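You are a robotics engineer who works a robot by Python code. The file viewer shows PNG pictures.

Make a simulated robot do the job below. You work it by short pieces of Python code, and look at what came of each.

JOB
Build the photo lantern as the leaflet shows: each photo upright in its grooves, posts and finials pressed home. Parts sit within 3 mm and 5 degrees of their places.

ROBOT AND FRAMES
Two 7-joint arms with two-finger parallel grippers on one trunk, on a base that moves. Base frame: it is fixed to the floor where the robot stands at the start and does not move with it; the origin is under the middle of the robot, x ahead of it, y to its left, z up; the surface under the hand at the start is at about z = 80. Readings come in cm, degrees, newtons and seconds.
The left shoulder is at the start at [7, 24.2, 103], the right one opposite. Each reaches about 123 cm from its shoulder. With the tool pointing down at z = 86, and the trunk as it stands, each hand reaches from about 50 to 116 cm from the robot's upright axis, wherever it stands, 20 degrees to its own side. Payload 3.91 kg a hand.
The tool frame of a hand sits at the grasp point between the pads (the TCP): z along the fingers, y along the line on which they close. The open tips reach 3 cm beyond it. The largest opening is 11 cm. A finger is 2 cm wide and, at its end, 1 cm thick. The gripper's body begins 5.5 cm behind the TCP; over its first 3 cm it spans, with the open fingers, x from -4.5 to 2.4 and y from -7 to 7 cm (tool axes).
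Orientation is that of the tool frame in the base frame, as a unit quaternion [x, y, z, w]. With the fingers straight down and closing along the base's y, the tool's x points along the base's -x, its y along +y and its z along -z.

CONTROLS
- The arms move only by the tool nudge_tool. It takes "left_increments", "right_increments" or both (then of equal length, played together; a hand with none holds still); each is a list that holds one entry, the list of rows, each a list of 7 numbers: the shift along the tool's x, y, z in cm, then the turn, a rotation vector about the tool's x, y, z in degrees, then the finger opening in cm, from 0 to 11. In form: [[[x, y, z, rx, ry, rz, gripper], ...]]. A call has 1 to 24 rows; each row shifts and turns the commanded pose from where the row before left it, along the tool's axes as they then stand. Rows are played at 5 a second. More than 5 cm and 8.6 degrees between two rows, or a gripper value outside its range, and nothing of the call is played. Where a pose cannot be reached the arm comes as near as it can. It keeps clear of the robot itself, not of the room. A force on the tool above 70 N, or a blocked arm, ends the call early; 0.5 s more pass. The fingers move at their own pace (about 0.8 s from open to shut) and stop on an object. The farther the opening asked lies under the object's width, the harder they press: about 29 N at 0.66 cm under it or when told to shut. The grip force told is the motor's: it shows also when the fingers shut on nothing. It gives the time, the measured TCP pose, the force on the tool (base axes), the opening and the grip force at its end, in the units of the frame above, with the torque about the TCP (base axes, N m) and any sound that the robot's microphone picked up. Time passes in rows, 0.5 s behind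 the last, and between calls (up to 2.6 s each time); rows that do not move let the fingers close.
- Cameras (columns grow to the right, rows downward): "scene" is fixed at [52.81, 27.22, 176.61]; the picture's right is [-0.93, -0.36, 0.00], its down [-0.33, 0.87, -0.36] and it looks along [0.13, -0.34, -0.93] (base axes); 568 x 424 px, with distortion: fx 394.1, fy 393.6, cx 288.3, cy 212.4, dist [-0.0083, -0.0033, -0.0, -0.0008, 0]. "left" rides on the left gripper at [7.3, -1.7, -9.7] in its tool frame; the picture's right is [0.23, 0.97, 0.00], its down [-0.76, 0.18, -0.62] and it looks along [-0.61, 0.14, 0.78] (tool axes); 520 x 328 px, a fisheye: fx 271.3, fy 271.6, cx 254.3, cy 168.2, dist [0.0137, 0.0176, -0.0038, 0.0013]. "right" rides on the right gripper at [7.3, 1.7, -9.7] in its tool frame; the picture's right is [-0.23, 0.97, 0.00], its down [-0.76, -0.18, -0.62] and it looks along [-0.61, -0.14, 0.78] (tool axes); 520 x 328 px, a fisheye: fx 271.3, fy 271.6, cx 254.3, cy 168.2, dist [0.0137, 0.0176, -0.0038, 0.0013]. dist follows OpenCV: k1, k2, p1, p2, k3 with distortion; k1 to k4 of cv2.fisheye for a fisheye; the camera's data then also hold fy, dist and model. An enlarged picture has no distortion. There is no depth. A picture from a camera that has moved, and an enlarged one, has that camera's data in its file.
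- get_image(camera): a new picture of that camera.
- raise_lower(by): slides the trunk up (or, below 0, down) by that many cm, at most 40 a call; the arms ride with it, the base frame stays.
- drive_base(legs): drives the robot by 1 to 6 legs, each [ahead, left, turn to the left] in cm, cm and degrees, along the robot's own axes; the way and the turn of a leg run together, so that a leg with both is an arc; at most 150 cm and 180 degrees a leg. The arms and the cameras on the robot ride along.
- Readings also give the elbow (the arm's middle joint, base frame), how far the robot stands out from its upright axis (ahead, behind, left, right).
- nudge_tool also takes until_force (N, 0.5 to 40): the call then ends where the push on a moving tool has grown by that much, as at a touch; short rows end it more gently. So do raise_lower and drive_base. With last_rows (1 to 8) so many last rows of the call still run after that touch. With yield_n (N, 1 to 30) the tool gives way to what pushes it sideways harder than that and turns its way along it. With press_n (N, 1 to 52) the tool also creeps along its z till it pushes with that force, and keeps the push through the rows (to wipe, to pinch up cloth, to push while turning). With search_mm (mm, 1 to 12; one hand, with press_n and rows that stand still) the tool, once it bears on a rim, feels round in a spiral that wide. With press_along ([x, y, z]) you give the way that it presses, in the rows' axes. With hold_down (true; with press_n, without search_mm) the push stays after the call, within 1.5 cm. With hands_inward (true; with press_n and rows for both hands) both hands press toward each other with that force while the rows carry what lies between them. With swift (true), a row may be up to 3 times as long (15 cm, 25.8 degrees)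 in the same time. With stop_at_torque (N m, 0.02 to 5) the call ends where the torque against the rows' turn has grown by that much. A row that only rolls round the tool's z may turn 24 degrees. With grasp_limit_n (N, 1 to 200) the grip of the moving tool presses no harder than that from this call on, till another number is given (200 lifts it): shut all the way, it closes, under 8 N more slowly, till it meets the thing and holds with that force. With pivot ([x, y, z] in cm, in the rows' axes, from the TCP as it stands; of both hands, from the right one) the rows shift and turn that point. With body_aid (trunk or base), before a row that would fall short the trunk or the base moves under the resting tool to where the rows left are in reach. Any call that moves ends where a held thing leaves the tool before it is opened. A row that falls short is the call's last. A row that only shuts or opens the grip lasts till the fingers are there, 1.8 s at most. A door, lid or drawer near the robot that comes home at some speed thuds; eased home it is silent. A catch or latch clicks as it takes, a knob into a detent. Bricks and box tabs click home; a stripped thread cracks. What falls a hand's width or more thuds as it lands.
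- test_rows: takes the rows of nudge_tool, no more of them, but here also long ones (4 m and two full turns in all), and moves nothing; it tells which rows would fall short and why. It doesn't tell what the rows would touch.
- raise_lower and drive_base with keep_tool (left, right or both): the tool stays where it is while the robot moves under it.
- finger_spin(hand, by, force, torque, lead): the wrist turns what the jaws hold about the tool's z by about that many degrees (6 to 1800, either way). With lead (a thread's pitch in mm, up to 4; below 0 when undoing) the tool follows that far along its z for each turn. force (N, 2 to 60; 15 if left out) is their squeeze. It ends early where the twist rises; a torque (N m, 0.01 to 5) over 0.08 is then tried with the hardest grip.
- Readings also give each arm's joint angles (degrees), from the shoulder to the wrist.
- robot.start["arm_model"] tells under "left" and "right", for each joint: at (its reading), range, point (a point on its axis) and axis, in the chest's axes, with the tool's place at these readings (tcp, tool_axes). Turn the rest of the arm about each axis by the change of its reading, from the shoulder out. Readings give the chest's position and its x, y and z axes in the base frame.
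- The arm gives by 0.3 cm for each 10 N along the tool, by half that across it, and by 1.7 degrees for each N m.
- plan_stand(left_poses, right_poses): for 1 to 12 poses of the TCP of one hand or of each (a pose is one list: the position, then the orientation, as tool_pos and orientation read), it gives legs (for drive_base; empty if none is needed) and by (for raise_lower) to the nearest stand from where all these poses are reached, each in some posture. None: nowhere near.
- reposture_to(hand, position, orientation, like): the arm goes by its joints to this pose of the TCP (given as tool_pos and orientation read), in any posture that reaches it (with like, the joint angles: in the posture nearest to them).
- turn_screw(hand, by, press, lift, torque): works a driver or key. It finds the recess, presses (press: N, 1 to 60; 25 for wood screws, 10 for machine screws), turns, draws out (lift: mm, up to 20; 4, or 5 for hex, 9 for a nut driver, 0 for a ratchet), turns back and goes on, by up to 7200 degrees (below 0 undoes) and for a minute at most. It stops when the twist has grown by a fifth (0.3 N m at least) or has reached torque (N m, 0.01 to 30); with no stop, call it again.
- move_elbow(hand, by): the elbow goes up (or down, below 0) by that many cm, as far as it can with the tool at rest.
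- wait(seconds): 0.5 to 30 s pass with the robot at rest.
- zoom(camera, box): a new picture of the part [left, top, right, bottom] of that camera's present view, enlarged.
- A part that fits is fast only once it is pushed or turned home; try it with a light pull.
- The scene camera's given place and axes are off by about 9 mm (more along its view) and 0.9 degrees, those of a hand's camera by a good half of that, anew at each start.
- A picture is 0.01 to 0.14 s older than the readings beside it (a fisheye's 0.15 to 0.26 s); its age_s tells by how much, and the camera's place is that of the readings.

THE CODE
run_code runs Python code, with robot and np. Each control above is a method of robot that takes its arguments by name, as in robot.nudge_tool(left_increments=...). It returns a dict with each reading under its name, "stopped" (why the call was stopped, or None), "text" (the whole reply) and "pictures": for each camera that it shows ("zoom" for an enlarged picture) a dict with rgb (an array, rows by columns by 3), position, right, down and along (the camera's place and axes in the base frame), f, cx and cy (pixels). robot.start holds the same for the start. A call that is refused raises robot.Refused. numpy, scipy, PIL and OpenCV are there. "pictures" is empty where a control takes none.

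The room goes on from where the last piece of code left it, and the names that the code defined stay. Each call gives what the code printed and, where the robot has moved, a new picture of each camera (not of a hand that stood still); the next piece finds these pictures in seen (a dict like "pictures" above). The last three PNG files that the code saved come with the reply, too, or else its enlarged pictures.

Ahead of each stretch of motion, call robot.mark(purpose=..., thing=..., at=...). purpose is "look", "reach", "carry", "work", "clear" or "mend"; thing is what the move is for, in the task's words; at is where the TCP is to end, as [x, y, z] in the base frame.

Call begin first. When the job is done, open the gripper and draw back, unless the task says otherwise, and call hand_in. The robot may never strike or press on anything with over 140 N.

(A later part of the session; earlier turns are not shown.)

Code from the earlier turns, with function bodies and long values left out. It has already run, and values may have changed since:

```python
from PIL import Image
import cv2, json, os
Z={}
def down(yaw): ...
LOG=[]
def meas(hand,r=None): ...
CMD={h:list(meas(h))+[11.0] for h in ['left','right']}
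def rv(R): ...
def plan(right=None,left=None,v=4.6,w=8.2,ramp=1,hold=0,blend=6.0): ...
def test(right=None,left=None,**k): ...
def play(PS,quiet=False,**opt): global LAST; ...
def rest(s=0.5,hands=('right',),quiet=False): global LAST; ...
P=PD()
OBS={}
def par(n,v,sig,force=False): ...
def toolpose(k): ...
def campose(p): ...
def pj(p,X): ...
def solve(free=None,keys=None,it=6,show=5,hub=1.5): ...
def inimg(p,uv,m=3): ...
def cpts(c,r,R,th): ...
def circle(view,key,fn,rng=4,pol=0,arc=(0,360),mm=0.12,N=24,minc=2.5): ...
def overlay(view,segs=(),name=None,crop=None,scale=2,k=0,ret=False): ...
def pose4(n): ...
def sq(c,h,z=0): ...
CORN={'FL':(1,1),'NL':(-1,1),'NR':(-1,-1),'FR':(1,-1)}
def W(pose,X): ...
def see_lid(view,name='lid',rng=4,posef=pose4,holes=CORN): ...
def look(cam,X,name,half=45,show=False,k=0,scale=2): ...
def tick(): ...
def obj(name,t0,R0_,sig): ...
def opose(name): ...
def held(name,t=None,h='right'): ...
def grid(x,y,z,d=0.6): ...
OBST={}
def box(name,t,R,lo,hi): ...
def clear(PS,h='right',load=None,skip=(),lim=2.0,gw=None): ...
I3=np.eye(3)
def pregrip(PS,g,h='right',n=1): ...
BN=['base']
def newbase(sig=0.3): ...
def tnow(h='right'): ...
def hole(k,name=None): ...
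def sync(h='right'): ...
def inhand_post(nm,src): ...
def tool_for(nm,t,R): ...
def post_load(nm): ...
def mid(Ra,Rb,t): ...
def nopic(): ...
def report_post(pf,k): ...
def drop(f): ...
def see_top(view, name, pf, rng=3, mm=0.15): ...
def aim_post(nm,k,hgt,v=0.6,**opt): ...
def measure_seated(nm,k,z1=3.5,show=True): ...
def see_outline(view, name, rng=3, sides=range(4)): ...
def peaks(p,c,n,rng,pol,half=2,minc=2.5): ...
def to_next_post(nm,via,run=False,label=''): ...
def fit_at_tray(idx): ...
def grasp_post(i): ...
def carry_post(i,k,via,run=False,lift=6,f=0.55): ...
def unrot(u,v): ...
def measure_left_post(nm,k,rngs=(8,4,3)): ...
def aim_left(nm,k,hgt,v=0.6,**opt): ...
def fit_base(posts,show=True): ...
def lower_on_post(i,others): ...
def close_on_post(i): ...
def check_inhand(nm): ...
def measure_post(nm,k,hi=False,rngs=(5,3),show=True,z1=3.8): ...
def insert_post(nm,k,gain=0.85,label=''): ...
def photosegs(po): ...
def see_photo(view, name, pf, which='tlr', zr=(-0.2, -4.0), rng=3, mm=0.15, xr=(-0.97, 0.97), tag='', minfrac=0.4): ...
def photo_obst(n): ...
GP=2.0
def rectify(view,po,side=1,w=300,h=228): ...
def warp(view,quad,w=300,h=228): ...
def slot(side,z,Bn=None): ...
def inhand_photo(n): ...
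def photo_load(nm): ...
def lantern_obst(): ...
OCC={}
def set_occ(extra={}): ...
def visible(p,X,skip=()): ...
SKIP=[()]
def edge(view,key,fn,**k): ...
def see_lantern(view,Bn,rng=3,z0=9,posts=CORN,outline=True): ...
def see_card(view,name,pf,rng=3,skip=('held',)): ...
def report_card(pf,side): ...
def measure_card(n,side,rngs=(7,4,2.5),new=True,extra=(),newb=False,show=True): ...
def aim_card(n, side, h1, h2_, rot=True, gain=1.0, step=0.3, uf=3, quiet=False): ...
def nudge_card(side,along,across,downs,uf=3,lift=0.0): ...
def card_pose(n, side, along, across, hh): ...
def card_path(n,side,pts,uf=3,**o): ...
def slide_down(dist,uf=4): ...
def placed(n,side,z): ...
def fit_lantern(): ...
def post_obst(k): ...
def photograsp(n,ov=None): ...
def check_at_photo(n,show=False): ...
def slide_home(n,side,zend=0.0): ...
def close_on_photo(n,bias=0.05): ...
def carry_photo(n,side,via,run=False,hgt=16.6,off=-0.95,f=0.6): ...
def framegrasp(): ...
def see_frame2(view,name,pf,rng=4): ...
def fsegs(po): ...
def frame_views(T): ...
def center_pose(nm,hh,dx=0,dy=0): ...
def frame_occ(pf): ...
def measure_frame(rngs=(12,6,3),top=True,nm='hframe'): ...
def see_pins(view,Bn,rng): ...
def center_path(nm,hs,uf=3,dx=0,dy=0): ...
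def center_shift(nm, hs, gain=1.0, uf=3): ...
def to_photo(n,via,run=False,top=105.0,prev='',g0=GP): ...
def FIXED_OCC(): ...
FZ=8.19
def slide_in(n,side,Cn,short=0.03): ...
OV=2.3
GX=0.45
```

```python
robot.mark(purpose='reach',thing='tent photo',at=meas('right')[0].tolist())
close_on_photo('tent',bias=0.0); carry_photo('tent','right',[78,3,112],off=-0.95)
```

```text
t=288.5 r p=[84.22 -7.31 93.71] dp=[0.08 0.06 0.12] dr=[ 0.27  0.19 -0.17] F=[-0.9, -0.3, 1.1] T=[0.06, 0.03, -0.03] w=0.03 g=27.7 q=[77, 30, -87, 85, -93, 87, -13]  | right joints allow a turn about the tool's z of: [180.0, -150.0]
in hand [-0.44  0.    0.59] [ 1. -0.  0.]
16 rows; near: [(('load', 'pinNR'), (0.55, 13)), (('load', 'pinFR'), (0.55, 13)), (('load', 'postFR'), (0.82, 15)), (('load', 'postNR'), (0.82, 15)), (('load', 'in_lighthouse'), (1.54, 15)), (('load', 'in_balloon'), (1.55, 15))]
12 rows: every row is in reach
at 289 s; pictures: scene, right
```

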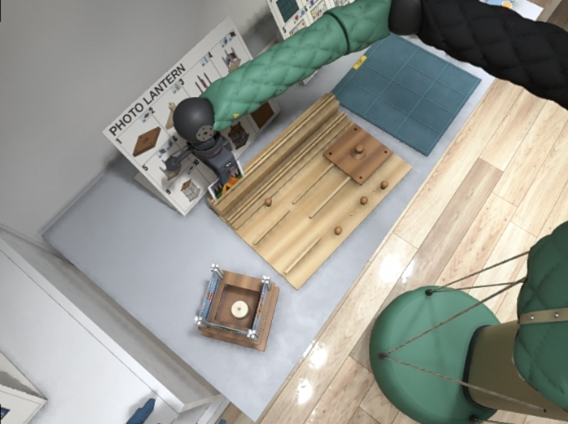

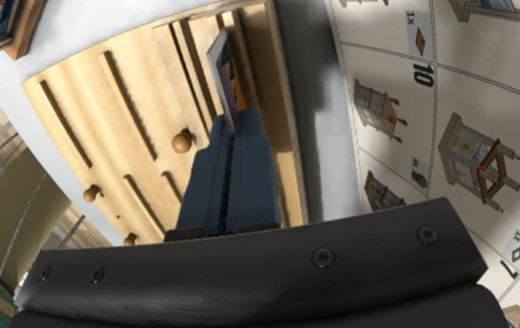

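```python
carry_photo('tent','right',[78,3,112],True,off=-0.95); Cn=measure_card('tent','right',rngs=(16,8,4,2.5),newb=True)
```

```text
t=291.9 r p=[ 70.13  13.12 107.01] dp=[0.13 0.04 0.05] dr=[-0.11 -0.11  0.46] F=[0.2, 0.7, 0.9] T=[0.02, -0.06, 0.0] w=0.03 g=28.0 q=[86, 17, -88, 101, -94, 92, 76]  | right joints allow a turn about the tool's z of: [100.0, -240.0]
[(18, 8), (7, 4), (7, 5), (4, 7), (11, 0), (3, 6), (10, 0)] hand [ 0.01 -0.   -0.02  0.25 -0.18  0.09] base [68.7  19.34 82.2   7.78] worst [(2.6, ('R168_w', 'fixpinFR')), (3.1, ('L168_b', 'fixNRs-11')), (3.7, ('R168_ph', 'htentiba'))]
corners (along, across, height): cam end [ 0.04 -0.93 16.69] other [ 0.04 -0.97 16.69] turn [0.12 0.01 0.27]
at 293 s; pictures: scene, right, ov.png
```

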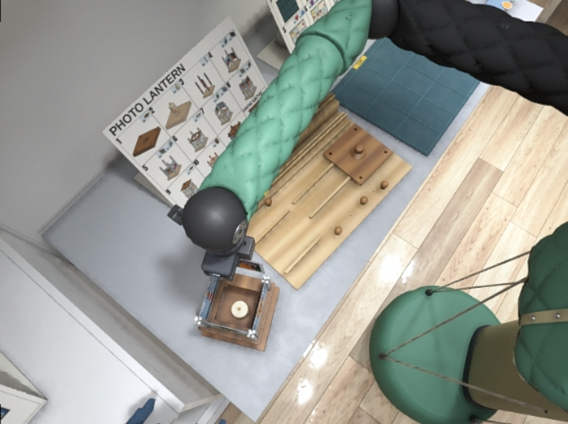

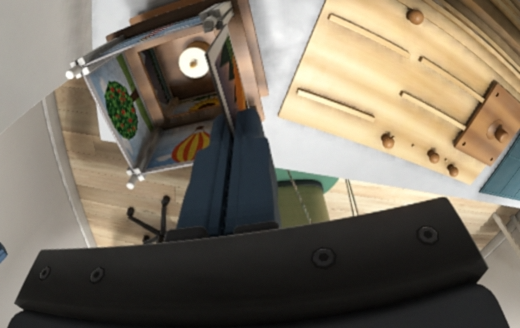

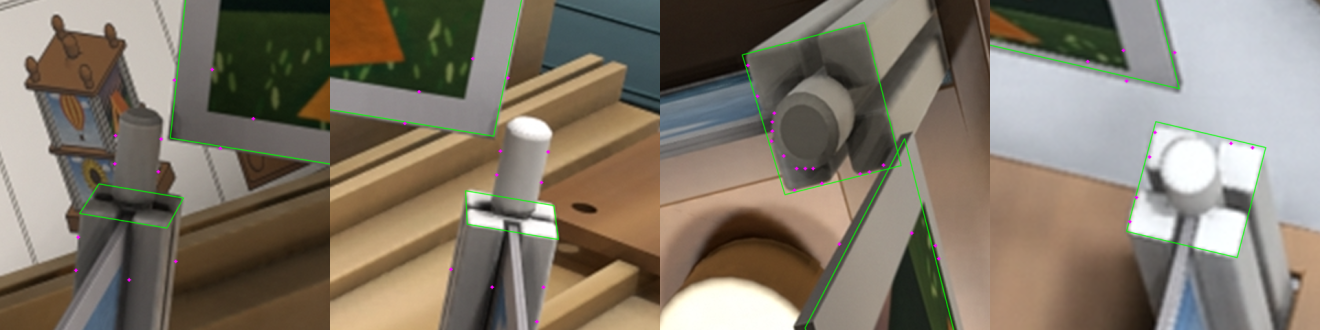

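```python
Cn=slide_in('tent','right',Cn,0.03)
```

```text
t=295.0 r p=[ 69.75  13.98 106.74] dp=[-0.11 -0.01  0.12] dr=[ 0.12 -0.02 -0.08] F=[0.3, -0.2, 0.5] T=[-0.04, -0.11, 0.04] w=0.03 g=28.5 q=[86, 16, -88, 101, -94, 92, 76]  | right joints allow a turn about the tool's z of: [100.0, -240.0]
[(18, 8), (6, 4), (7, 5), (5, 7), (13, 0), (2, 6), (9, 0)] hand [-0.01  0.    0.06 -0.07  0.14 -0.16] base [68.65 19.33 82.2   7.47] worst [(2.7, ('R170_w', 'base32out30')), (3.0, ('R170_w', 'base32out31')), (5.1, ('L170_ph', 'fixNRpin-1'))]
corners (along, across, height): cam end [-0.03 -0.05 16.19] other [-0.03 -0.11 16.18] turn [-0.18 -0.06  0.31]
at 295 s; pictures: scene, right, ov.png
```

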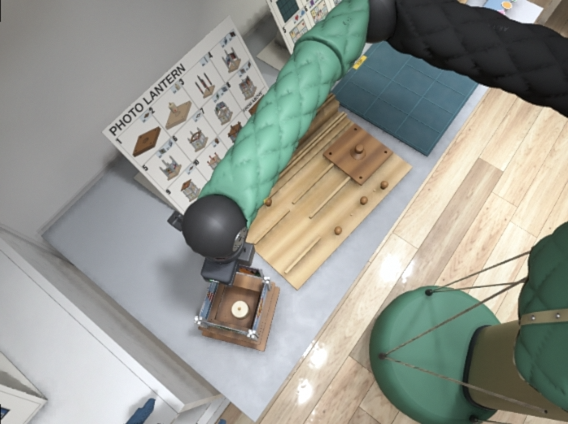

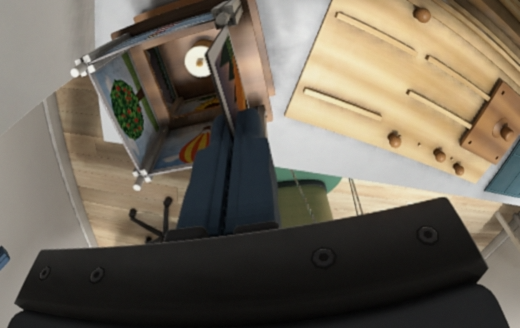

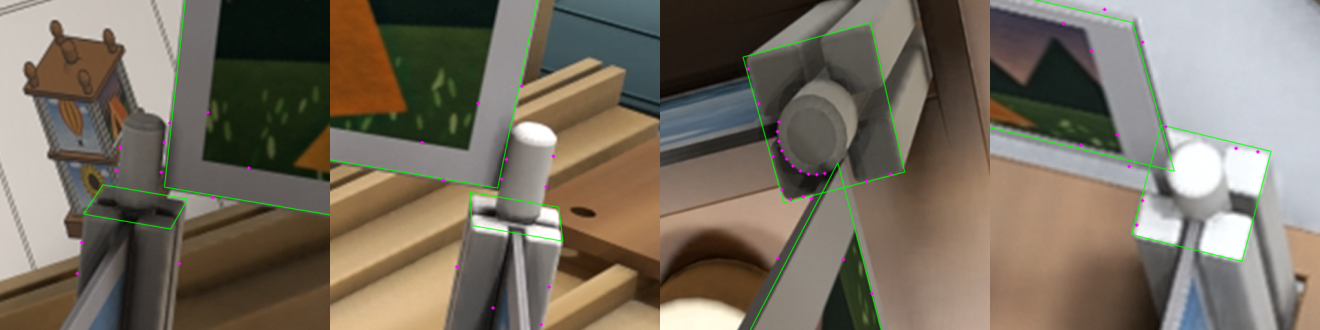

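```python
Cn=slide_home('tent','right',FZ); placed('tent','right',FZ)
```

```text
24 rows; near: []
t=300.9 r p=[69.84 14.19 98.48] dp=[0.03 0.19 0.28] dr=[-0.16 -0.26  0.48] F=[0.1, -1.5, -0.1] T=[-0.05, -0.01, -0.01] w=0.03 g=27.6 q=[81, 16, -91, 99, -99, 88, 76] 
STOPPED: stopped in row 24 (right hand): the force on the tool changed by as much as was asked; the commanded pose now lies on the row's line, as far along as the tool got | right joints allow a turn about the tool's z of: [100.0, -240.0] / stopped in row 24 (right hand): the force on the tool changed by as much as was asked; the commanded pose now lies on the row's line, as far along as the tool got
t=301.5 r p=[69.83 14.19 98.49] dp=[-0.01  0.    0.01] dr=[0. 0. 0.] F=[-0.7, -1.5, -0.5] T=[-0.01, -0.02, 0.01] w=0.03 g=28.2 q=[81, 16, -91, 99, -99, 88, 76]  
corners (along, across, height): cam end [0.08 0.19 8.1 ] other [0.08 0.11 8.06] turn [-0.19 -0.24  0.48]
at 301 s; pictures: scene, right, a.png
```

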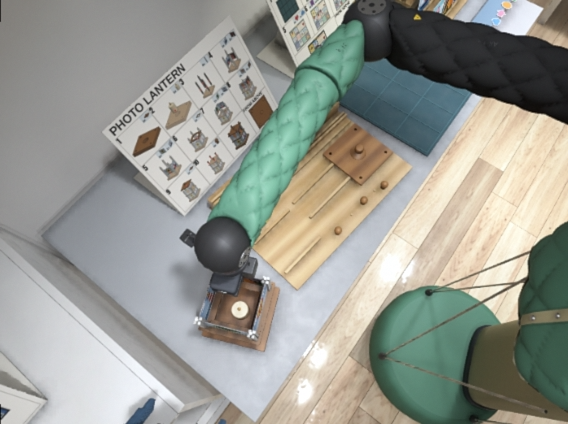

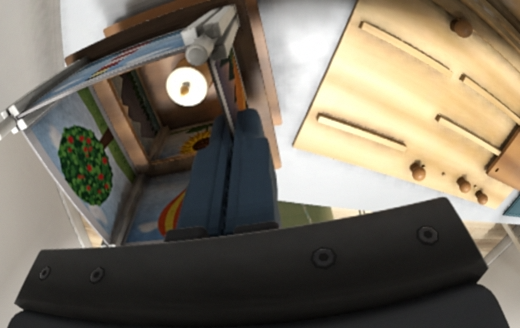

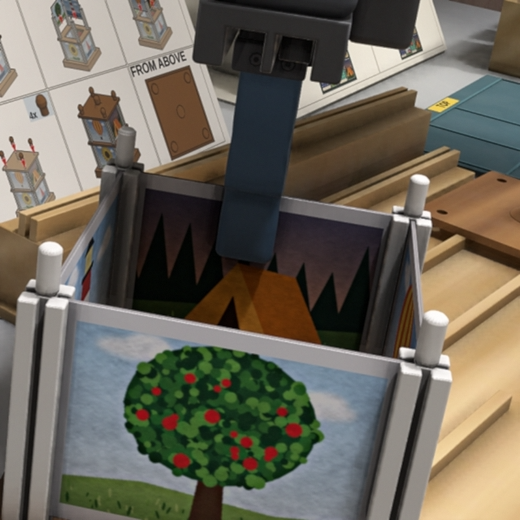

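```python
tick(); T=len(LOG); print(T)
Xl=P['lid'][:3]+[0,0,2]
a=look('scene',Xl,'S%d_lid'%T,47); b=look('left',Xl,'L%d_lid'%T,30); c=look('right',Xl,'R%d_lid'%T,35)
Xf=np.array([50,-17,82.5])
d=look('scene',Xf,'S%d_fin'%T,47); e=look('left',Xf,'L%d_fin'%T,35); f=look('right',Xf,'R%d_fin'%T,50)
def row(vs,ks,h=440):
    ims=[np.rot90(np.asarray(Z[v]['rgb']),k) for v,k in zip(vs,ks)]
    return np.hstack([cv2.resize(np.ascontiguousarray(i),(int(i.shape[1]*h/i.shape[0]),h),interpolation=cv2.INTER_CUBIC) for i in ims])
Image.fromarray(row(['S%d_lid'%T,'L%d_lid'%T,'R%d_lid'%T],[0,2,0])).save('a.png')
Image.fromarray(row(['S%d_fin'%T,'L%d_fin'%T,'R%d_fin'%T],[0,2,0])).save('b.png')
print([ (k,Z[k]['rgb'].shape) for k in Z if 'lid' in k or 'fin' in k])
```

```text
173
[('lfin', (520, 520, 3)), ('zlid', (421, 568, 3)), ('zfin', (421, 568, 3)), ('R1_lid', (520, 520, 3)), ('R1_fin', (520, 520, 3)), ('R2_lid', (520, 520, 3)), ('R3_lid', (520, 520, 3)), ('S173_lid', (421, 568, 3)), ('L173_lid', (520, 520, 3)), ('R173_lid', (520, 520, 3)), ('S173_fin', (421, 568, 3)), ('L173_fin', (520, 520, 3)), ('R173_fin', (520, 520, 3))]
at 301 s; pictures: a.png, b.png
```

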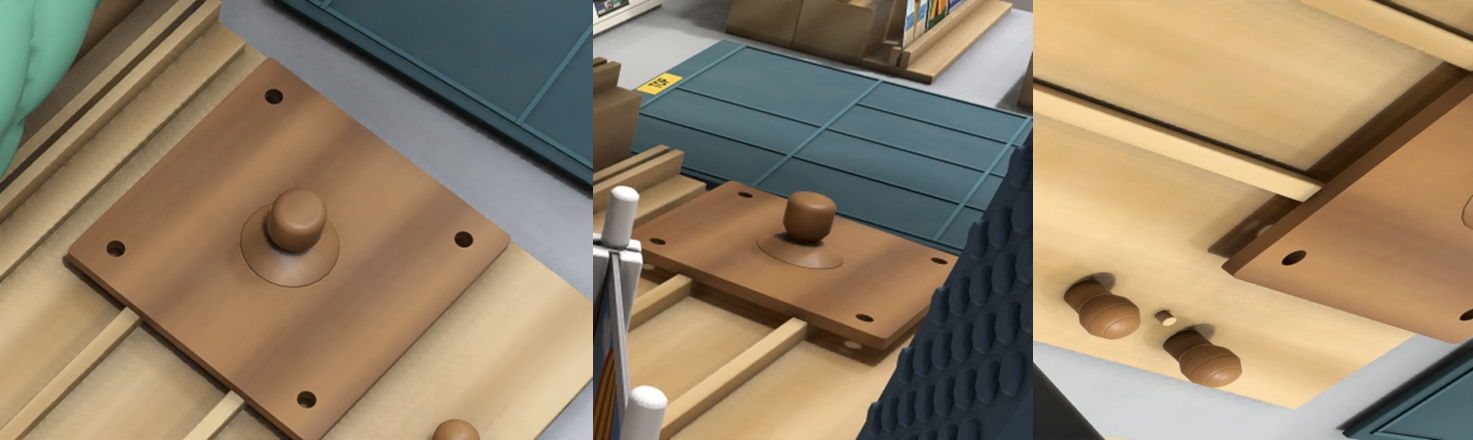

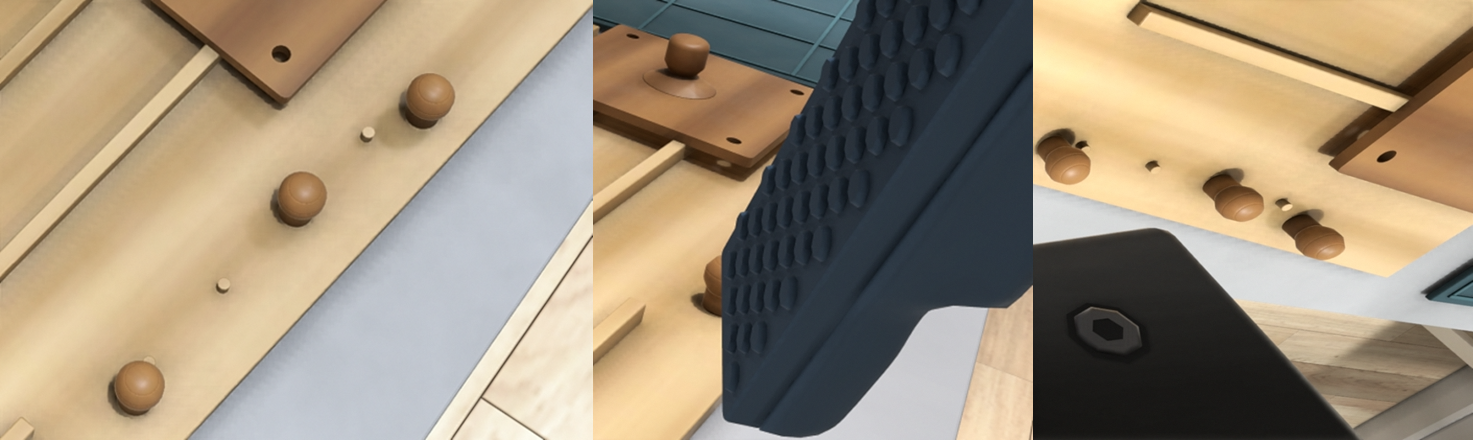

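```python
OCC.clear()
look('left',Xl,'L173_knob',27.5)
for rng in (8,4,2.5):
    c=[see_lid(v,rng=rng) for v in ('S173_lid','L173_lid','L173_knob','R173_lid')]
    res=solve(free=['lid',tnow(),tnow('left')],keys=[k for k in OBS if 'lid' in str(k[1]) or (k[0] in Z and Z[k[0]]['t']==173)],show=3)
print(c,P['lid'],P[tnow()],P[tnow('left')])
t,R=pose4('lid'); th=np.radians(np.arange(0,361,10))
def ring(c,r,R=I3): return cpts(np.array(c,float),r,R,th)
segs=[ring(t+[0,0,z],r) for z,r in ((0,1.9),(1.6,1.1),(3.2,1.1))]+[W((t,R),sq((0,0),6.9,0)),W((t,R),sq((0,0),6.9,-.55))]
overlay('L173_knob',segs,'a',k=2,scale=2); overlay('S173_lid',segs,'b',scale=2)
```

```text
fit: 25 obs, rms 0.64 worst [(('R3_lid', 'lidNR'), 3.1), (('R173_lid', 'lidNR'), 2.0), (('L173_lid', 'lidFL'), 1.8)]
fit: 25 obs, rms 0.51 worst [(('R3_lid', 'lidNR'), 3.1), (('S173_lid', 'lidFL'), 1.9), (('R1_lid', 'lidNR'), 1.6)]
fit: 25 obs, rms 0.50 worst [(('R3_lid', 'lidNR'), 3.1), (('R1_lid', 'lidNR'), 1.6), (('R1_candle', 'lidNR'), 1.4)]
[4, 4, 4, 2] [ 55.87 -31.49  82.43 -22.2 ] [-0.08  0.    0.03  0.04  0.02 -0.09] [ 0.02 -0.02 -0.02  0.03  0.05  0.07]
at 301 s; pictures: a.png, b.png
```

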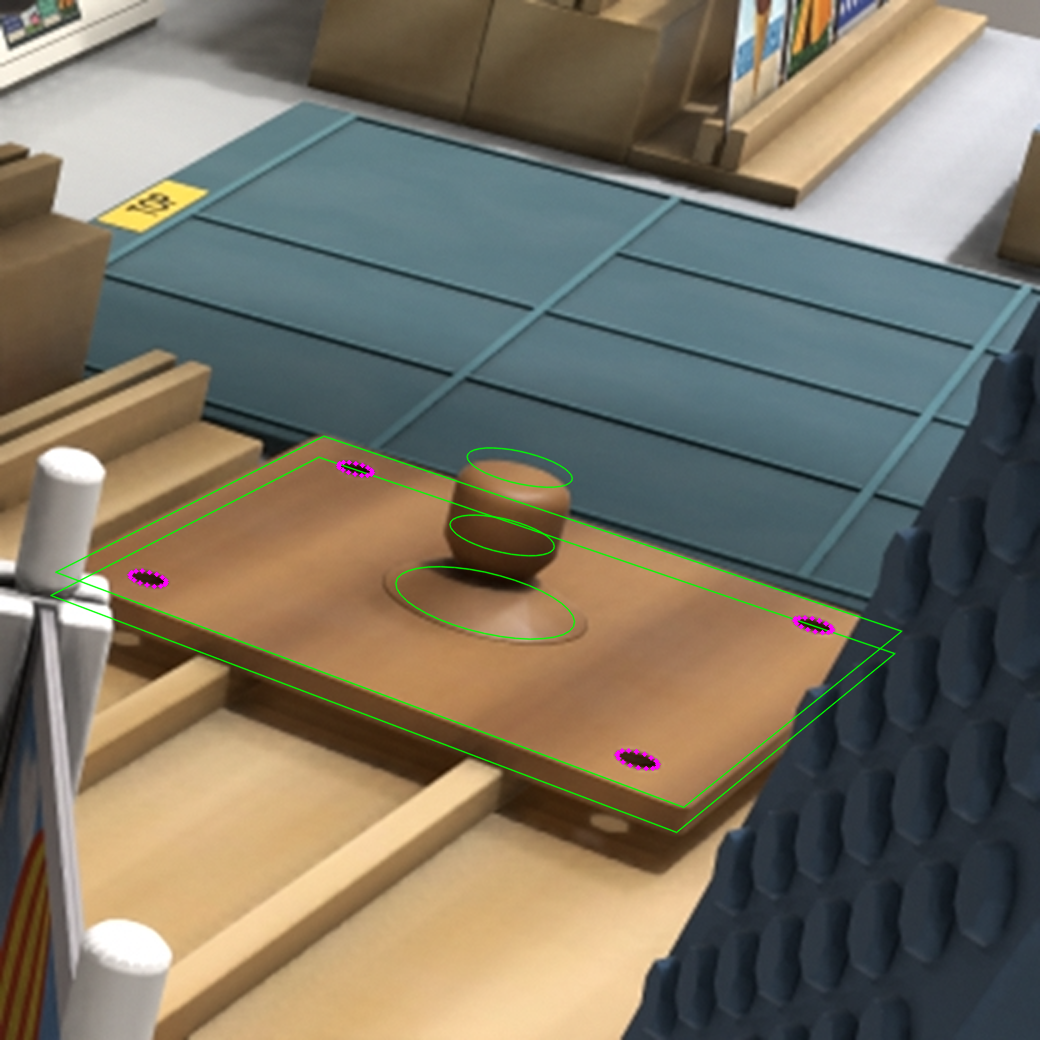

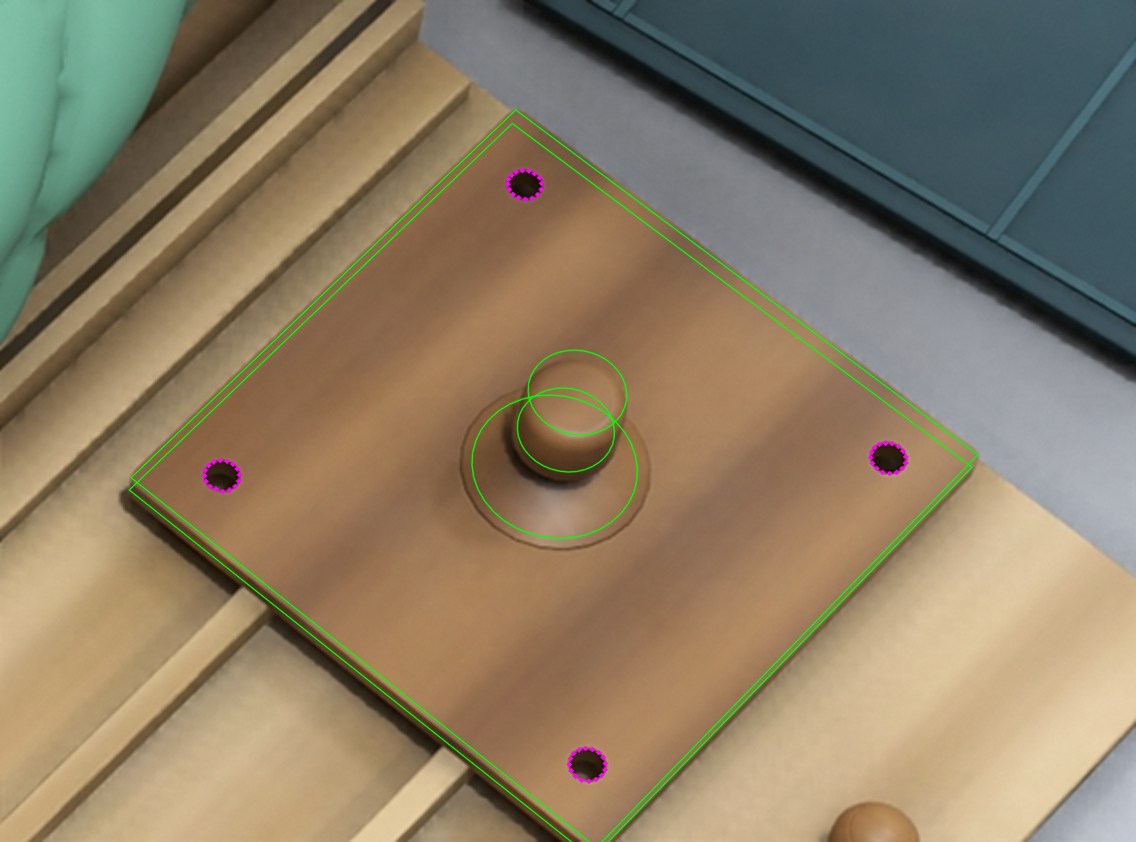

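```python
print(P['ftip'],GP,GX,OV)
t,R=pose4('lid')
box('knob',t,R,[-1.25,-1.25,0],[1.25,1.25,3.05])
Rg=down(P['lid'][3]-180); pg_=t+[0,0,3.85]
sync(); p0,Ra=CMD['right'][:2]
wp=[(np.r_[p0[:2],106.0],Ra,GP,2.5),(np.array([62,-12,104.]),mid(Ra,Rg,0.55),3.6,9),(pg_+[0,0,7],Rg,4.4,3),(pg_,Rg,4.4)]
PS=pregrip(plan(right=wp,ramp=3,hold=2),GP)
clear(PS,lim=1.5); test(right=wp); print(p0,pg_)
```

```text
[0.94 0.09 3.  ] 2.0 0.45 2.3
20 rows; near: [(('finger', 'in_tent'), (0.74, 2)), (('finger', 'lid'), (0.81, 17)), (('finger', 'knob'), (0.95, 19))]
15 rows: every row is in reach
[69.75 14.19 98.52] [ 55.87 -31.49  86.28]
at 301 s; pictures: scene
```

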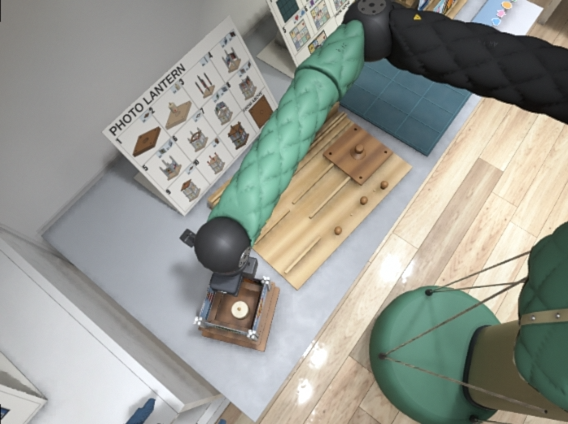

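```python
robot.mark(purpose='clear',thing='tent photo',at=wp[0][0].tolist()); play({'right':PS['right'][:1]},quiet=True)
robot.mark(purpose='reach',thing='lid',at=pg_.tolist()); play({'right':PS['right'][1:]}); rest(quiet=True); tick(); T=len(LOG)
t,R=pose4('lid'); vs=['R%d_%s'%(T,k) for k in ('FL','FR')]
for v,k in zip(vs,('FL','FR')): look('right',W((t,R),np.r_[np.array(CORN[k])*P['S'][0],0]),v,45)
look('right',t+[0,0,2],'R%d_k'%T,45); look('left',t+[0,0,2],'L%d_k'%T,27.5); look('scene',t+[0,0,2],'S%d_k'%T,47)
look('left',pose4(BN[-1])[0]+[0,0,9],'L%d_w'%T,80)
Image.fromarray(row(vs+['R%d_k'%T],[0,0,0])).save('a.png'); Image.fromarray(row(['L%d_k'%T,'S%d_k'%T,'L%d_w'%T],[2,0,2])).save('b.png')
```

```text
t=306.8 r p=[ 55.71 -31.45  86.18] dp=[-0.16  0.04 -0.1 ] dr=[ 0.13  0.09 -0.54] F=[1.4, -0.4, -0.3] T=[0.0, 0.0, -0.02] w=4.42 g=0.0 q=[70, 67, -96, 127, -112, 75, 85]  | right joints allow a turn about the tool's z of: [90.0, -260.0]
at 307 s; pictures: scene, right, a.png, b.png
```

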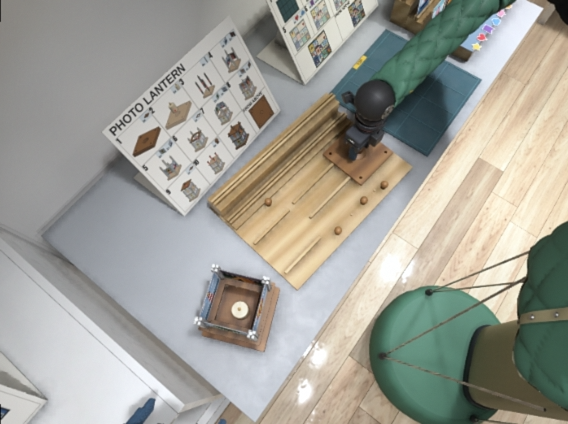

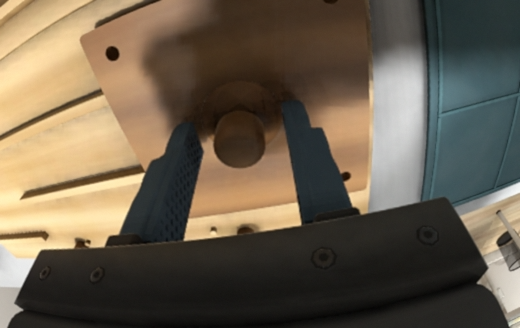

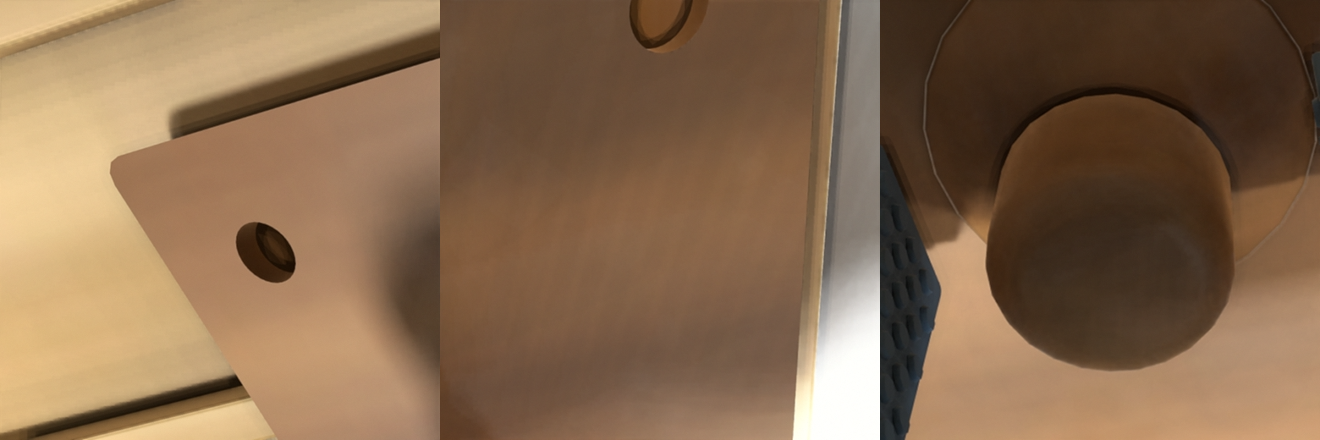

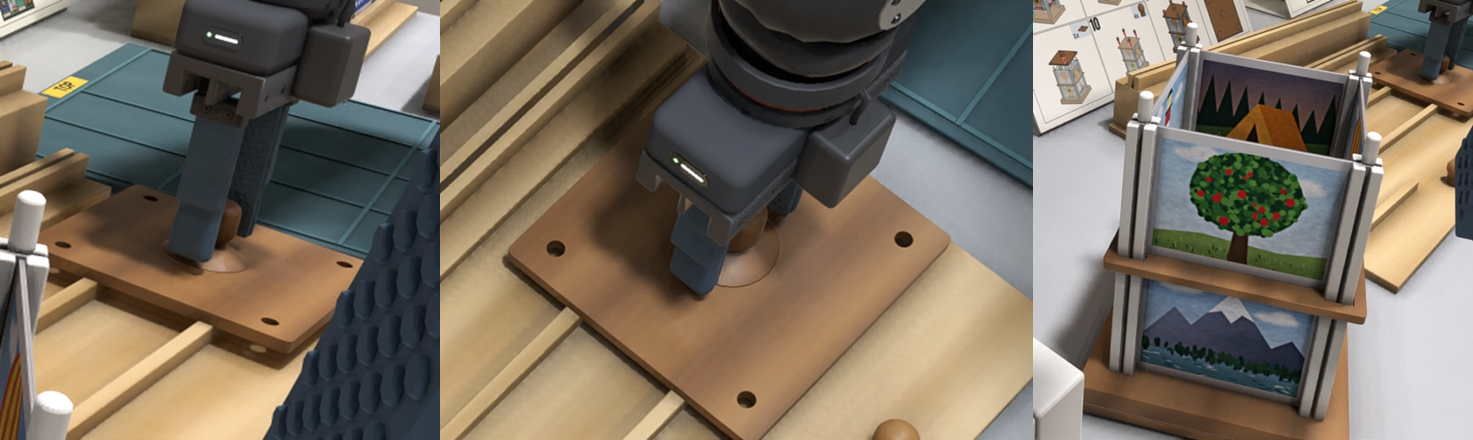

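```python
fit_lantern()
par('lcr',2.15,0.1); par('lt',0.55,0.05)
def see_lid2(view,key,pf,rng=4,edges=True,cone=True):
    n=[0,0,0]; p=Z[view]; SKIP[0]=('held',); t,R=pf(); C=(campose(p)[0]-t)@R
    for k in CORN:
        fn=lambda k=k:(W(pf(),np.r_[np.array(CORN[k])*P['S'][0],0]),P['lr'][0],pf()[1])
        X=cpts(*fn(),np.radians([0,90,180,270]))
        if visible(p,X,('held',)).all() and inimg(p,pj(p,X),6).all() and ((X-campose(p)[0])@campose(p)[1][:,2]>0).all():
            n[0]+=circle(view,key+k,fn,rng,pol=1,N=16)
    if edges:
        for i,(ax,s) in enumerate([(1,1),(0,-1),(1,-1),(0,1)]):
            facing=s*C[ax]>7
            for j,(a,b) in enumerate([(0.05,0.35),(0.35,0.65),(0.65,0.95)]):
                for lv in ((0,1) if facing and p['cam']=='left' else (1,) if facing else (0,)):
                    def fn(i=i,a=a,b=b,lv=lv):
                        q=W(pf(),sq((0,0),P['lW'][0],-lv*P['lt'][0])); return q[i]*(1-a)+q[i+1]*a,q[i]*(1-b)+q[i+1]*b
                    if ((np.array(fn())-campose(p)[0])@campose(p)[1][:,2]>2).all():
                        n[1]+=edge(view,key+'e%d%d%d'%(i,j,lv),fn,rng=rng,trim=0.02,mm=0.2,minfrac=0.5)
    SKIP[0]=(); return n
def lidsegs(pose):
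    t,R=pose
    return [W(pose,sq((0,0),P['lW'][0],0)),W(pose,sq((0,0),P['lW'][0],-P['lt'][0]))]+[ring(W(pose,np.r_[np.array(CORN[k])*P['S'][0],0]),P['lr'][0],R) for k in CORN]+[ring(t,P['lcr'][0],R)]
def lid_views(T,pose,tag=''):
    vs=[]
    for nm_,X in (('FL',[5.43,5.43,0]),('FR',[4.2,-6,0]),('NR',[-5,-6,0]),('NL',[-4,6.5,0])):
        v='R%d_%s%s'%(T,nm_,tag); look('right',W(pose,X),v,45); vs.append(v)
    return vs
vs=lid_views(T,pose4('lid')); allv=vs+['L%d_k'%T,'S%d_k'%T]; pf=lambda:pose4('lid')
for rng in (16,8,4,2.5):
    set_occ({'knob':(*pose4('lid'),[-1.3,-1.3,0],[1.3,1.3,3.1])})
    c=[see_lid2(v,'lid',pf,rng if v[0]=='R' else min(rng,3)) for v in allv]
    res=solve(free=['lid',tnow(),tnow('left')]+(['lW','lt'] if rng<5 else []),keys=[k for k in OBS if 'lid' in str(k[1]) or (k[0] in Z and Z[k[0]]['t']==T)],show=3)
print(c,P['lid'],P['lW'],P['lt'],P[tnow()])
Tt,Rt=toolpose(tnow()); t,R=pose4('lid'); print('lid in tool',Rt.T@(t-Tt),rv((Rt.T@R)@np.diag([1,-1,-1]).T))
Image.fromarray(np.hstack([overlay(v,lidsegs(pf()),scale=1,ret=True) for v in vs[:3]])).save('a.png')
Image.fromarray(np.hstack([overlay('R%d_k'%T,lidsegs(pf()),scale=1,ret=True),overlay('L%d_k'%T,lidsegs(pf()),scale=1,ret=True,k=2)])).save('b.png')
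```

```text
[12, 19, 9] base [68.63 19.43 82.2   7.52]
fit: 80 obs, rms 1.16 worst [(('L176_k', 'lidFL'), 8.2), (('R176_FL', 'lide320'), 7.3), (('S176_k', 'lide011'), 6.2)]
fit: 90 obs, rms 1.07 worst [(('S176_k', 'lide011'), 6.2), (('S176_k', 'lide021'), 6.0), (('S176_k', 'lide001'), 4.9)]
fit: 88 obs, rms 1.01 worst [(('S176_k', 'lide011'), 9.8), (('S176_k', 'lide021'), 9.7), (('R3_lid', 'lidNR'), 3.1)]
fit: 91 obs, rms 0.56 worst [(('R3_lid', 'lidNR'), 3.1), (('S176_k', 'lidFL'), 3.1), (('L176_lan', 'fixFRg11-1'), 2.5)]
[[1, 2, 0], [0, 2, 0], [0, 2, 0], [0, 2, 0], [3, 14, 0], [3, 9, 0]] [ 55.87 -31.49  82.43 -22.2 ] [7.] [0.6] [ 0.08  0.08 -0.02 -0.02 -0.01  0.08]
lid in tool [0.13 0.08 3.74] [-0.07  0.12 -0.45]
at 307 s; pictures: a.png, b.png
```

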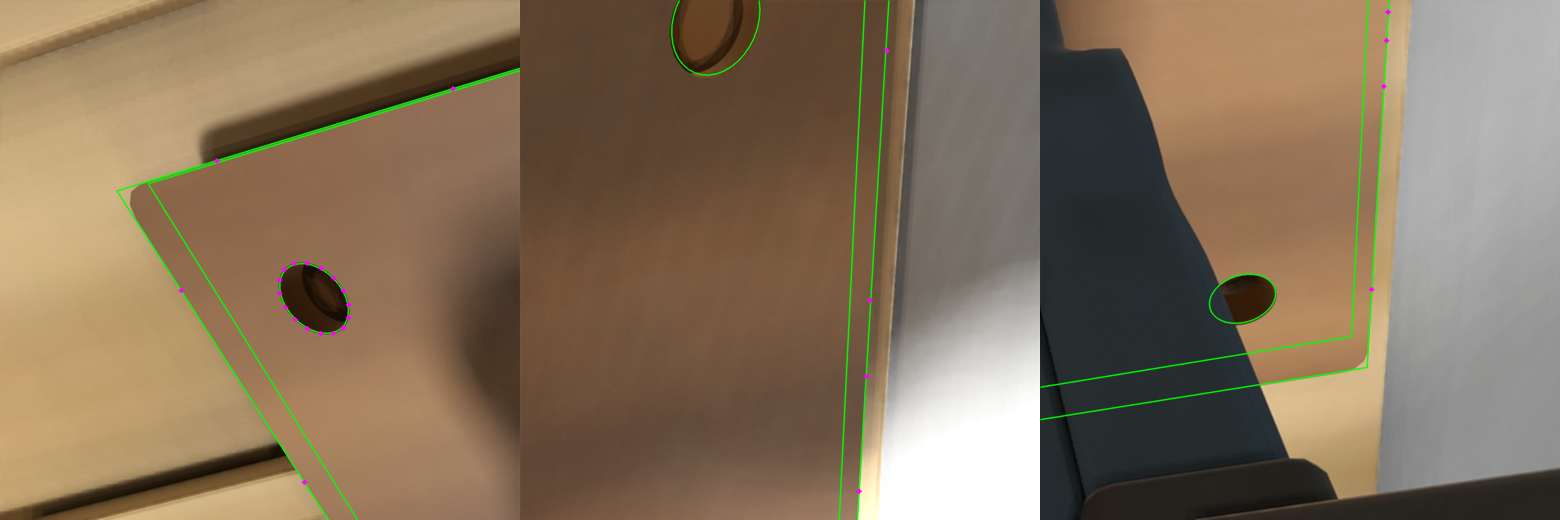

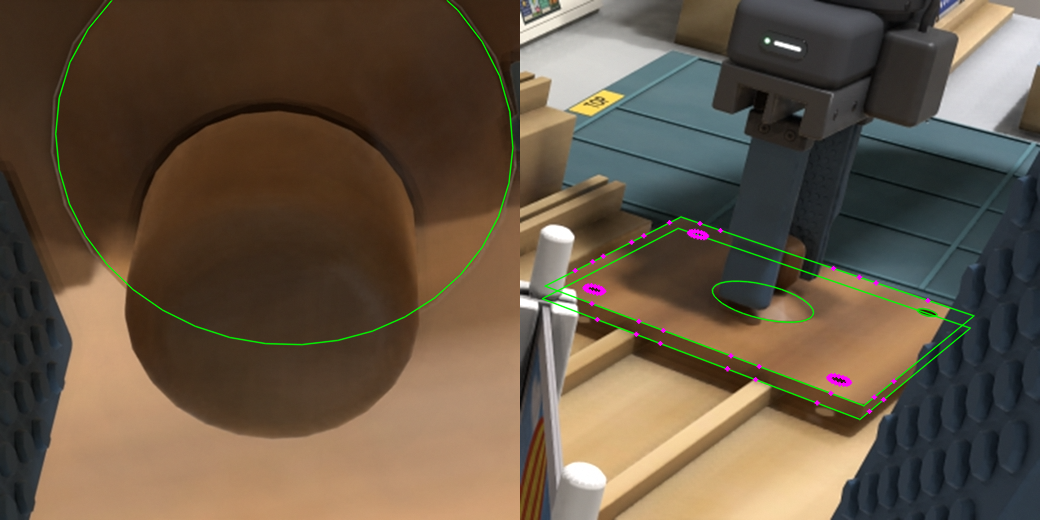

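```python
sync(); p,R,_=CMD['right']; robot.mark(purpose='reach',thing='lid',at=p.tolist())
Tt,Rt=toolpose(tnow()); t,Rl=pose4('lid'); t_=Rt.T@(t-Tt); R_=Rt.T@Rl; t_[1]=0
play({'right':[(p,R,0.0)]}); tick(); T=len(LOG)
obj('hlid',t_,R_,[.15,.05,.15,.7,1.0,1.5]); OBST.pop('lid'); OBST.pop('knob')
hl=held('hlid'); vs=lid_views(T,hl())
for rng in (16,8,4,2.5):
    set_occ({'knob':(*hl(),[-1.3,-1.3,0],[1.3,1.3,3.1])})
    c=[see_lid2(v,'hlid',hl,rng) for v in vs]
    res=solve(free=['hlid'],keys=[k for k in OBS if k[0] in vs],show=None)
print(c,P['hlid'],max(abs(v).max() for v in res.values()))
Image.fromarray(np.hstack([overlay(v,lidsegs(hl()),scale=1,ret=True) for v in vs[:3]])).save('a.png')
t_,R_=opose('hlid'); lidload=t_+grid((-7,7),(-7,7),(-0.6,0),0.6)@R_.T
sync(); p0,Ra=CMD['right'][:2]; ph,Rh=center_pose('hlid',18.45)
wp=[(p0+[0,0,9],Ra,0.0,4),(np.array([61.5,-10,106.]),mid(Ra,Rh,0.5),0.0,9),(ph+[0,0,3.5],Rh,0.0,2.5),(ph,Rh,0.0)]
PS=plan(right=wp,ramp=3,hold=2); clear(PS,load=lidload,gw=2.5,lim=3); test(right=wp); print(ph)
```

```text
t=308.1 r p=[ 55.75 -31.48  86.17] dp=[-0.04 -0.11  0.01] dr=[-0.07  0.14 -0.08] F=[0.8, -0.6, 0.3] T=[0.0, 0.0, -0.01] w=2.25 g=28.9 q=[70, 67, -95, 126, -111, 76, 85]  | right joints allow a turn about the tool's z of: [90.0, -260.0]
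[[1, 2, 0], [0, 2, 0], [1, 3, 0], [0, 2, 0]] [-0.06  0.02 -0.02  0.02  0.    0.03] 1.0023772485046607
20 rows; near: [(('load', 'frail0'), (0.29, 0)), (('load', 'frail1'), (0.3, 0)), (('load', 'pinFL'), (0.55, 19)), (('load', 'pinNL'), (0.55, 19)), (('load', 'pinNR'), (0.55, 19)), (('load', 'pinFR'), (0.55, 19)), (('load', 'tray'), (1.34, 0)), (('load', 'rail1'), (1.36, 0)), (('load', 'postFL'), (2.05, 19)), (('load', 'postFR'), (2.05, 19)), (('load', 'postNL'), (2.05, 19)), (('load', 'postNR'), (2.05, 19)), (('load', 'in_tree'), (2.09, 19)), (('load', 'in_lighthouse'), (2.09, 17)), (('load', 'in_balloon'), (2.09, 19)), (('load', 'in_tent'), (2.1, 19)), (('load', 'table'), (2.19, 0)), (('finger', 'frail1'), (2.25, 0)), (('finger', 'frail0'), (2.43, 0)), (('finger', 'tray'), (2.63, 0))]
16 rows: every row is in reach
[ 68.56  19.43 104.37]
at 308 s; pictures: scene, right, a.png
```

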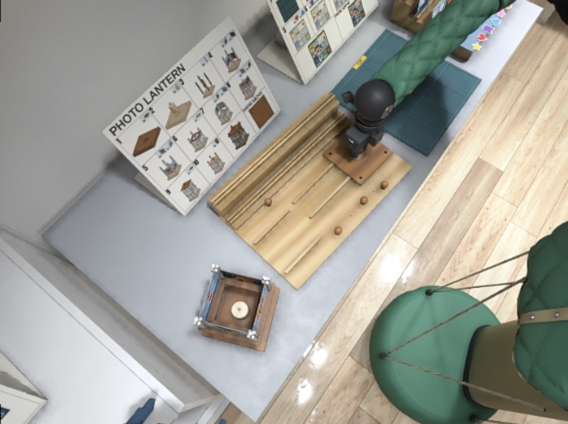

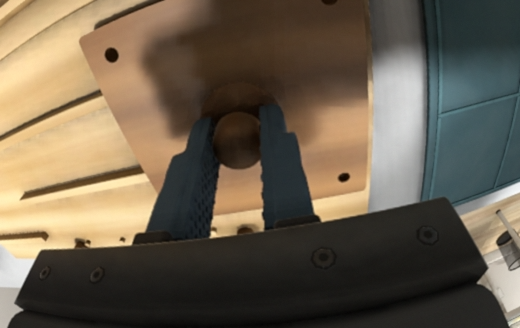

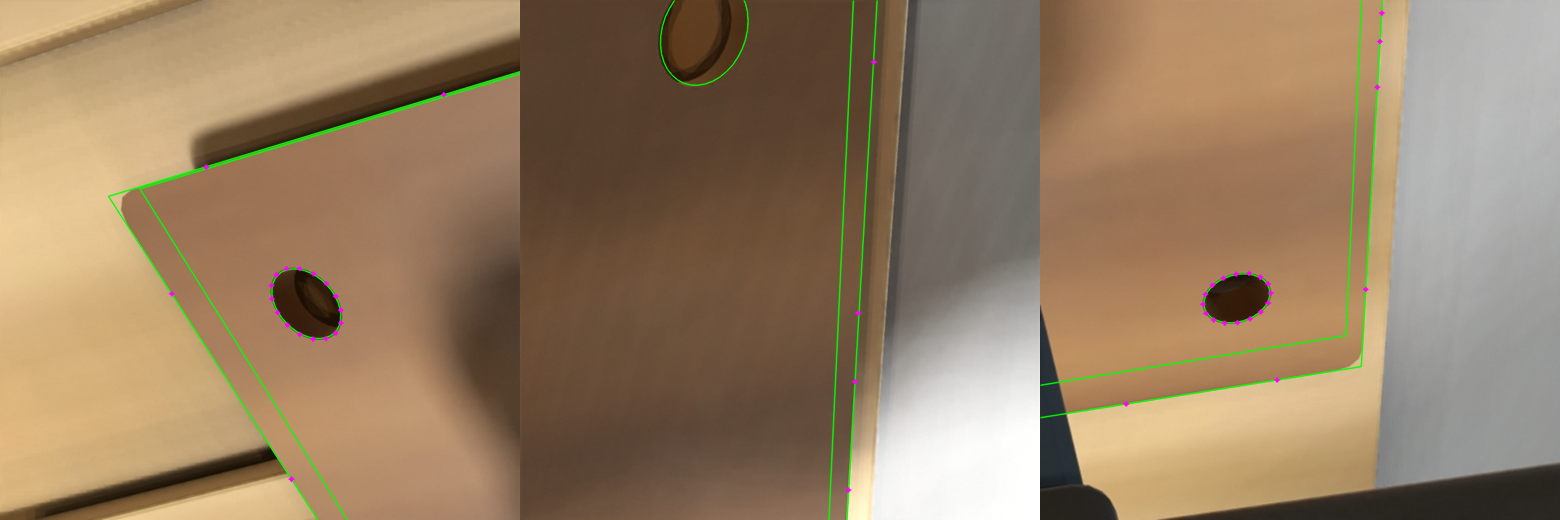

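```python
robot.mark(purpose='carry',thing='lid',at=center_pose('hlid',16.4)[0].tolist()); play(PS); rest(1.0,quiet=True)
def measure_lid(rngs=(14,7,4,2.5),nm='hlid',new=True,newb=False):
    if new: tick()
    T=len(LOG); hl=held(nm); Bn=newbase(0.1) if newb else BN[-1]; vs=lid_views(T,hl()); t,R=hl(); c0=pose4(Bn)[0]
    ls=['L%d_w'%T]+['L%d_%s'%(T,k) for k in CORN]; look('left',c0+[0,0,12],ls[0],70)
    for k,v in zip(CORN,ls[1:]): look('left',hole(k)+[0,0,16.8],v,28)
    ss=['S%d_NL'%T,'S%d_NR'%T]; look('scene',hole('NL')+[0,0,12],ss[0],47); look('scene',hole('NR')+[0,0,12],ss[1],47)
    for rng in rngs:
        tt,RR=hl(); set_occ({'held':(tt,RR,[-7,-7,-.62],[7,7,0]),'knob':(tt,RR,[-1.3,-1.3,0],[1.3,1.3,3.1])})
        c1=[see_lantern(v,Bn,min(rng,4),z0=9) for v in ls+ss]
        c2=[see_lid2(v,nm,hl,rng if v[0]!='S' else min(rng,7)) for v in vs+ls[1:]+ss]
        res=solve(free=[nm,Bn,tnow(),tnow('left')],keys=[k for k in OBS if k==('link',Bn) or k[0] in Z and Z[k[0]]['t']==T],show=None)
    t,R=hl(); tb,Rb=pose4(Bn)
    print(c1,c2,'hand',P[nm],'tool',P[tnow()],'base',P[Bn],'worst',sorted([(round(float(abs(v).max()),1),kk) for kk,v in res.items()])[-3:])
    print('centre',Rb.T@(t-tb),'turn',rv(Rb.T@R),{k:np.round(Rb.T@(W((t,R),np.r_[np.array(CORN[k])*P['S'][0],0])-hole(k)),2).tolist() for k in CORN})
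    segs=lidsegs(hl())+[W((hole(k),Rb),sq((0,0),0.7,15.8)) for k in CORN]+[ring(hole(k)+[0,0,17.25],0.34) for k in CORN]; ims=[]
    for v,k,kk,hw in ((vs[0],'FL',0,120),(vs[1],'FR',0,120),(ls[1],'FL',2,130),(ls[2],'NL',2,130),(ss[0],'NL',0,60),(ss[1],'NR',0,60)):
        u=np.clip(pj(Z[v],hole(k)+[0,0,(17+t[2]-tb[2])/2]),hw,np.array(Z[v]['rgb'].shape[1::-1])-hw).astype(int)
        ims.append(cv2.resize(overlay(v,segs,crop=(u[0]-hw,u[1]-hw,u[0]+hw,u[1]+hw),k=kk,scale=480//hw,ret=True),(400,400),interpolation=cv2.INTER_AREA))
    Image.fromarray(np.vstack([np.hstack(ims[0::2]),np.hstack(ims[1::2])])).save('ov.png')
measure_lid()
```

```text
t=313.0 r p=[ 68.35  19.35 104.37] dp=[-0.21 -0.08  0.  ] dr=[-0.02 -0.47  0.13] F=[0.1, 0.0, -1.6] T=[-0.01, -0.02, -0.02] w=2.25 g=28.7 q=[85, 11, -88, 98, -96, 91, 80]  | right joints allow a turn about the tool's z of: [100.0, -250.0]
[13, 6, 6, 3, 3, 0, 0] [[1, 2, 0], [0, 2, 0], [1, 2, 0], [0, 2, 0], [1, 5, 0], [1, 6, 0], [2, 9, 0], [2, 8, 0], [1, 5, 0], [1, 3, 0]] hand [-0.05  0.01 -0.02 -0.04  0.02 -0.03] tool [-0.1   0.01  0.01  0.04  0.01 -0.02] base [68.65 19.45 82.2   7.55] worst [(2.0, ('S180_NL', 'hlide111')), (2.2, ('S180_NR', 'hlidNR')), (2.4, ('S180_NR', 'hlide111'))]
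centre [-0.3  -0.05 18.47] turn [-0.09 -0.47  0.14] {'FL': [-0.31, -0.03, 18.5], 'NL': [-0.31, -0.06, 18.41], 'NR': [-0.28, -0.06, 18.43], 'FR': [-0.28, -0.03, 18.52]}
at 314 s; pictures: scene, right, ov.png
```

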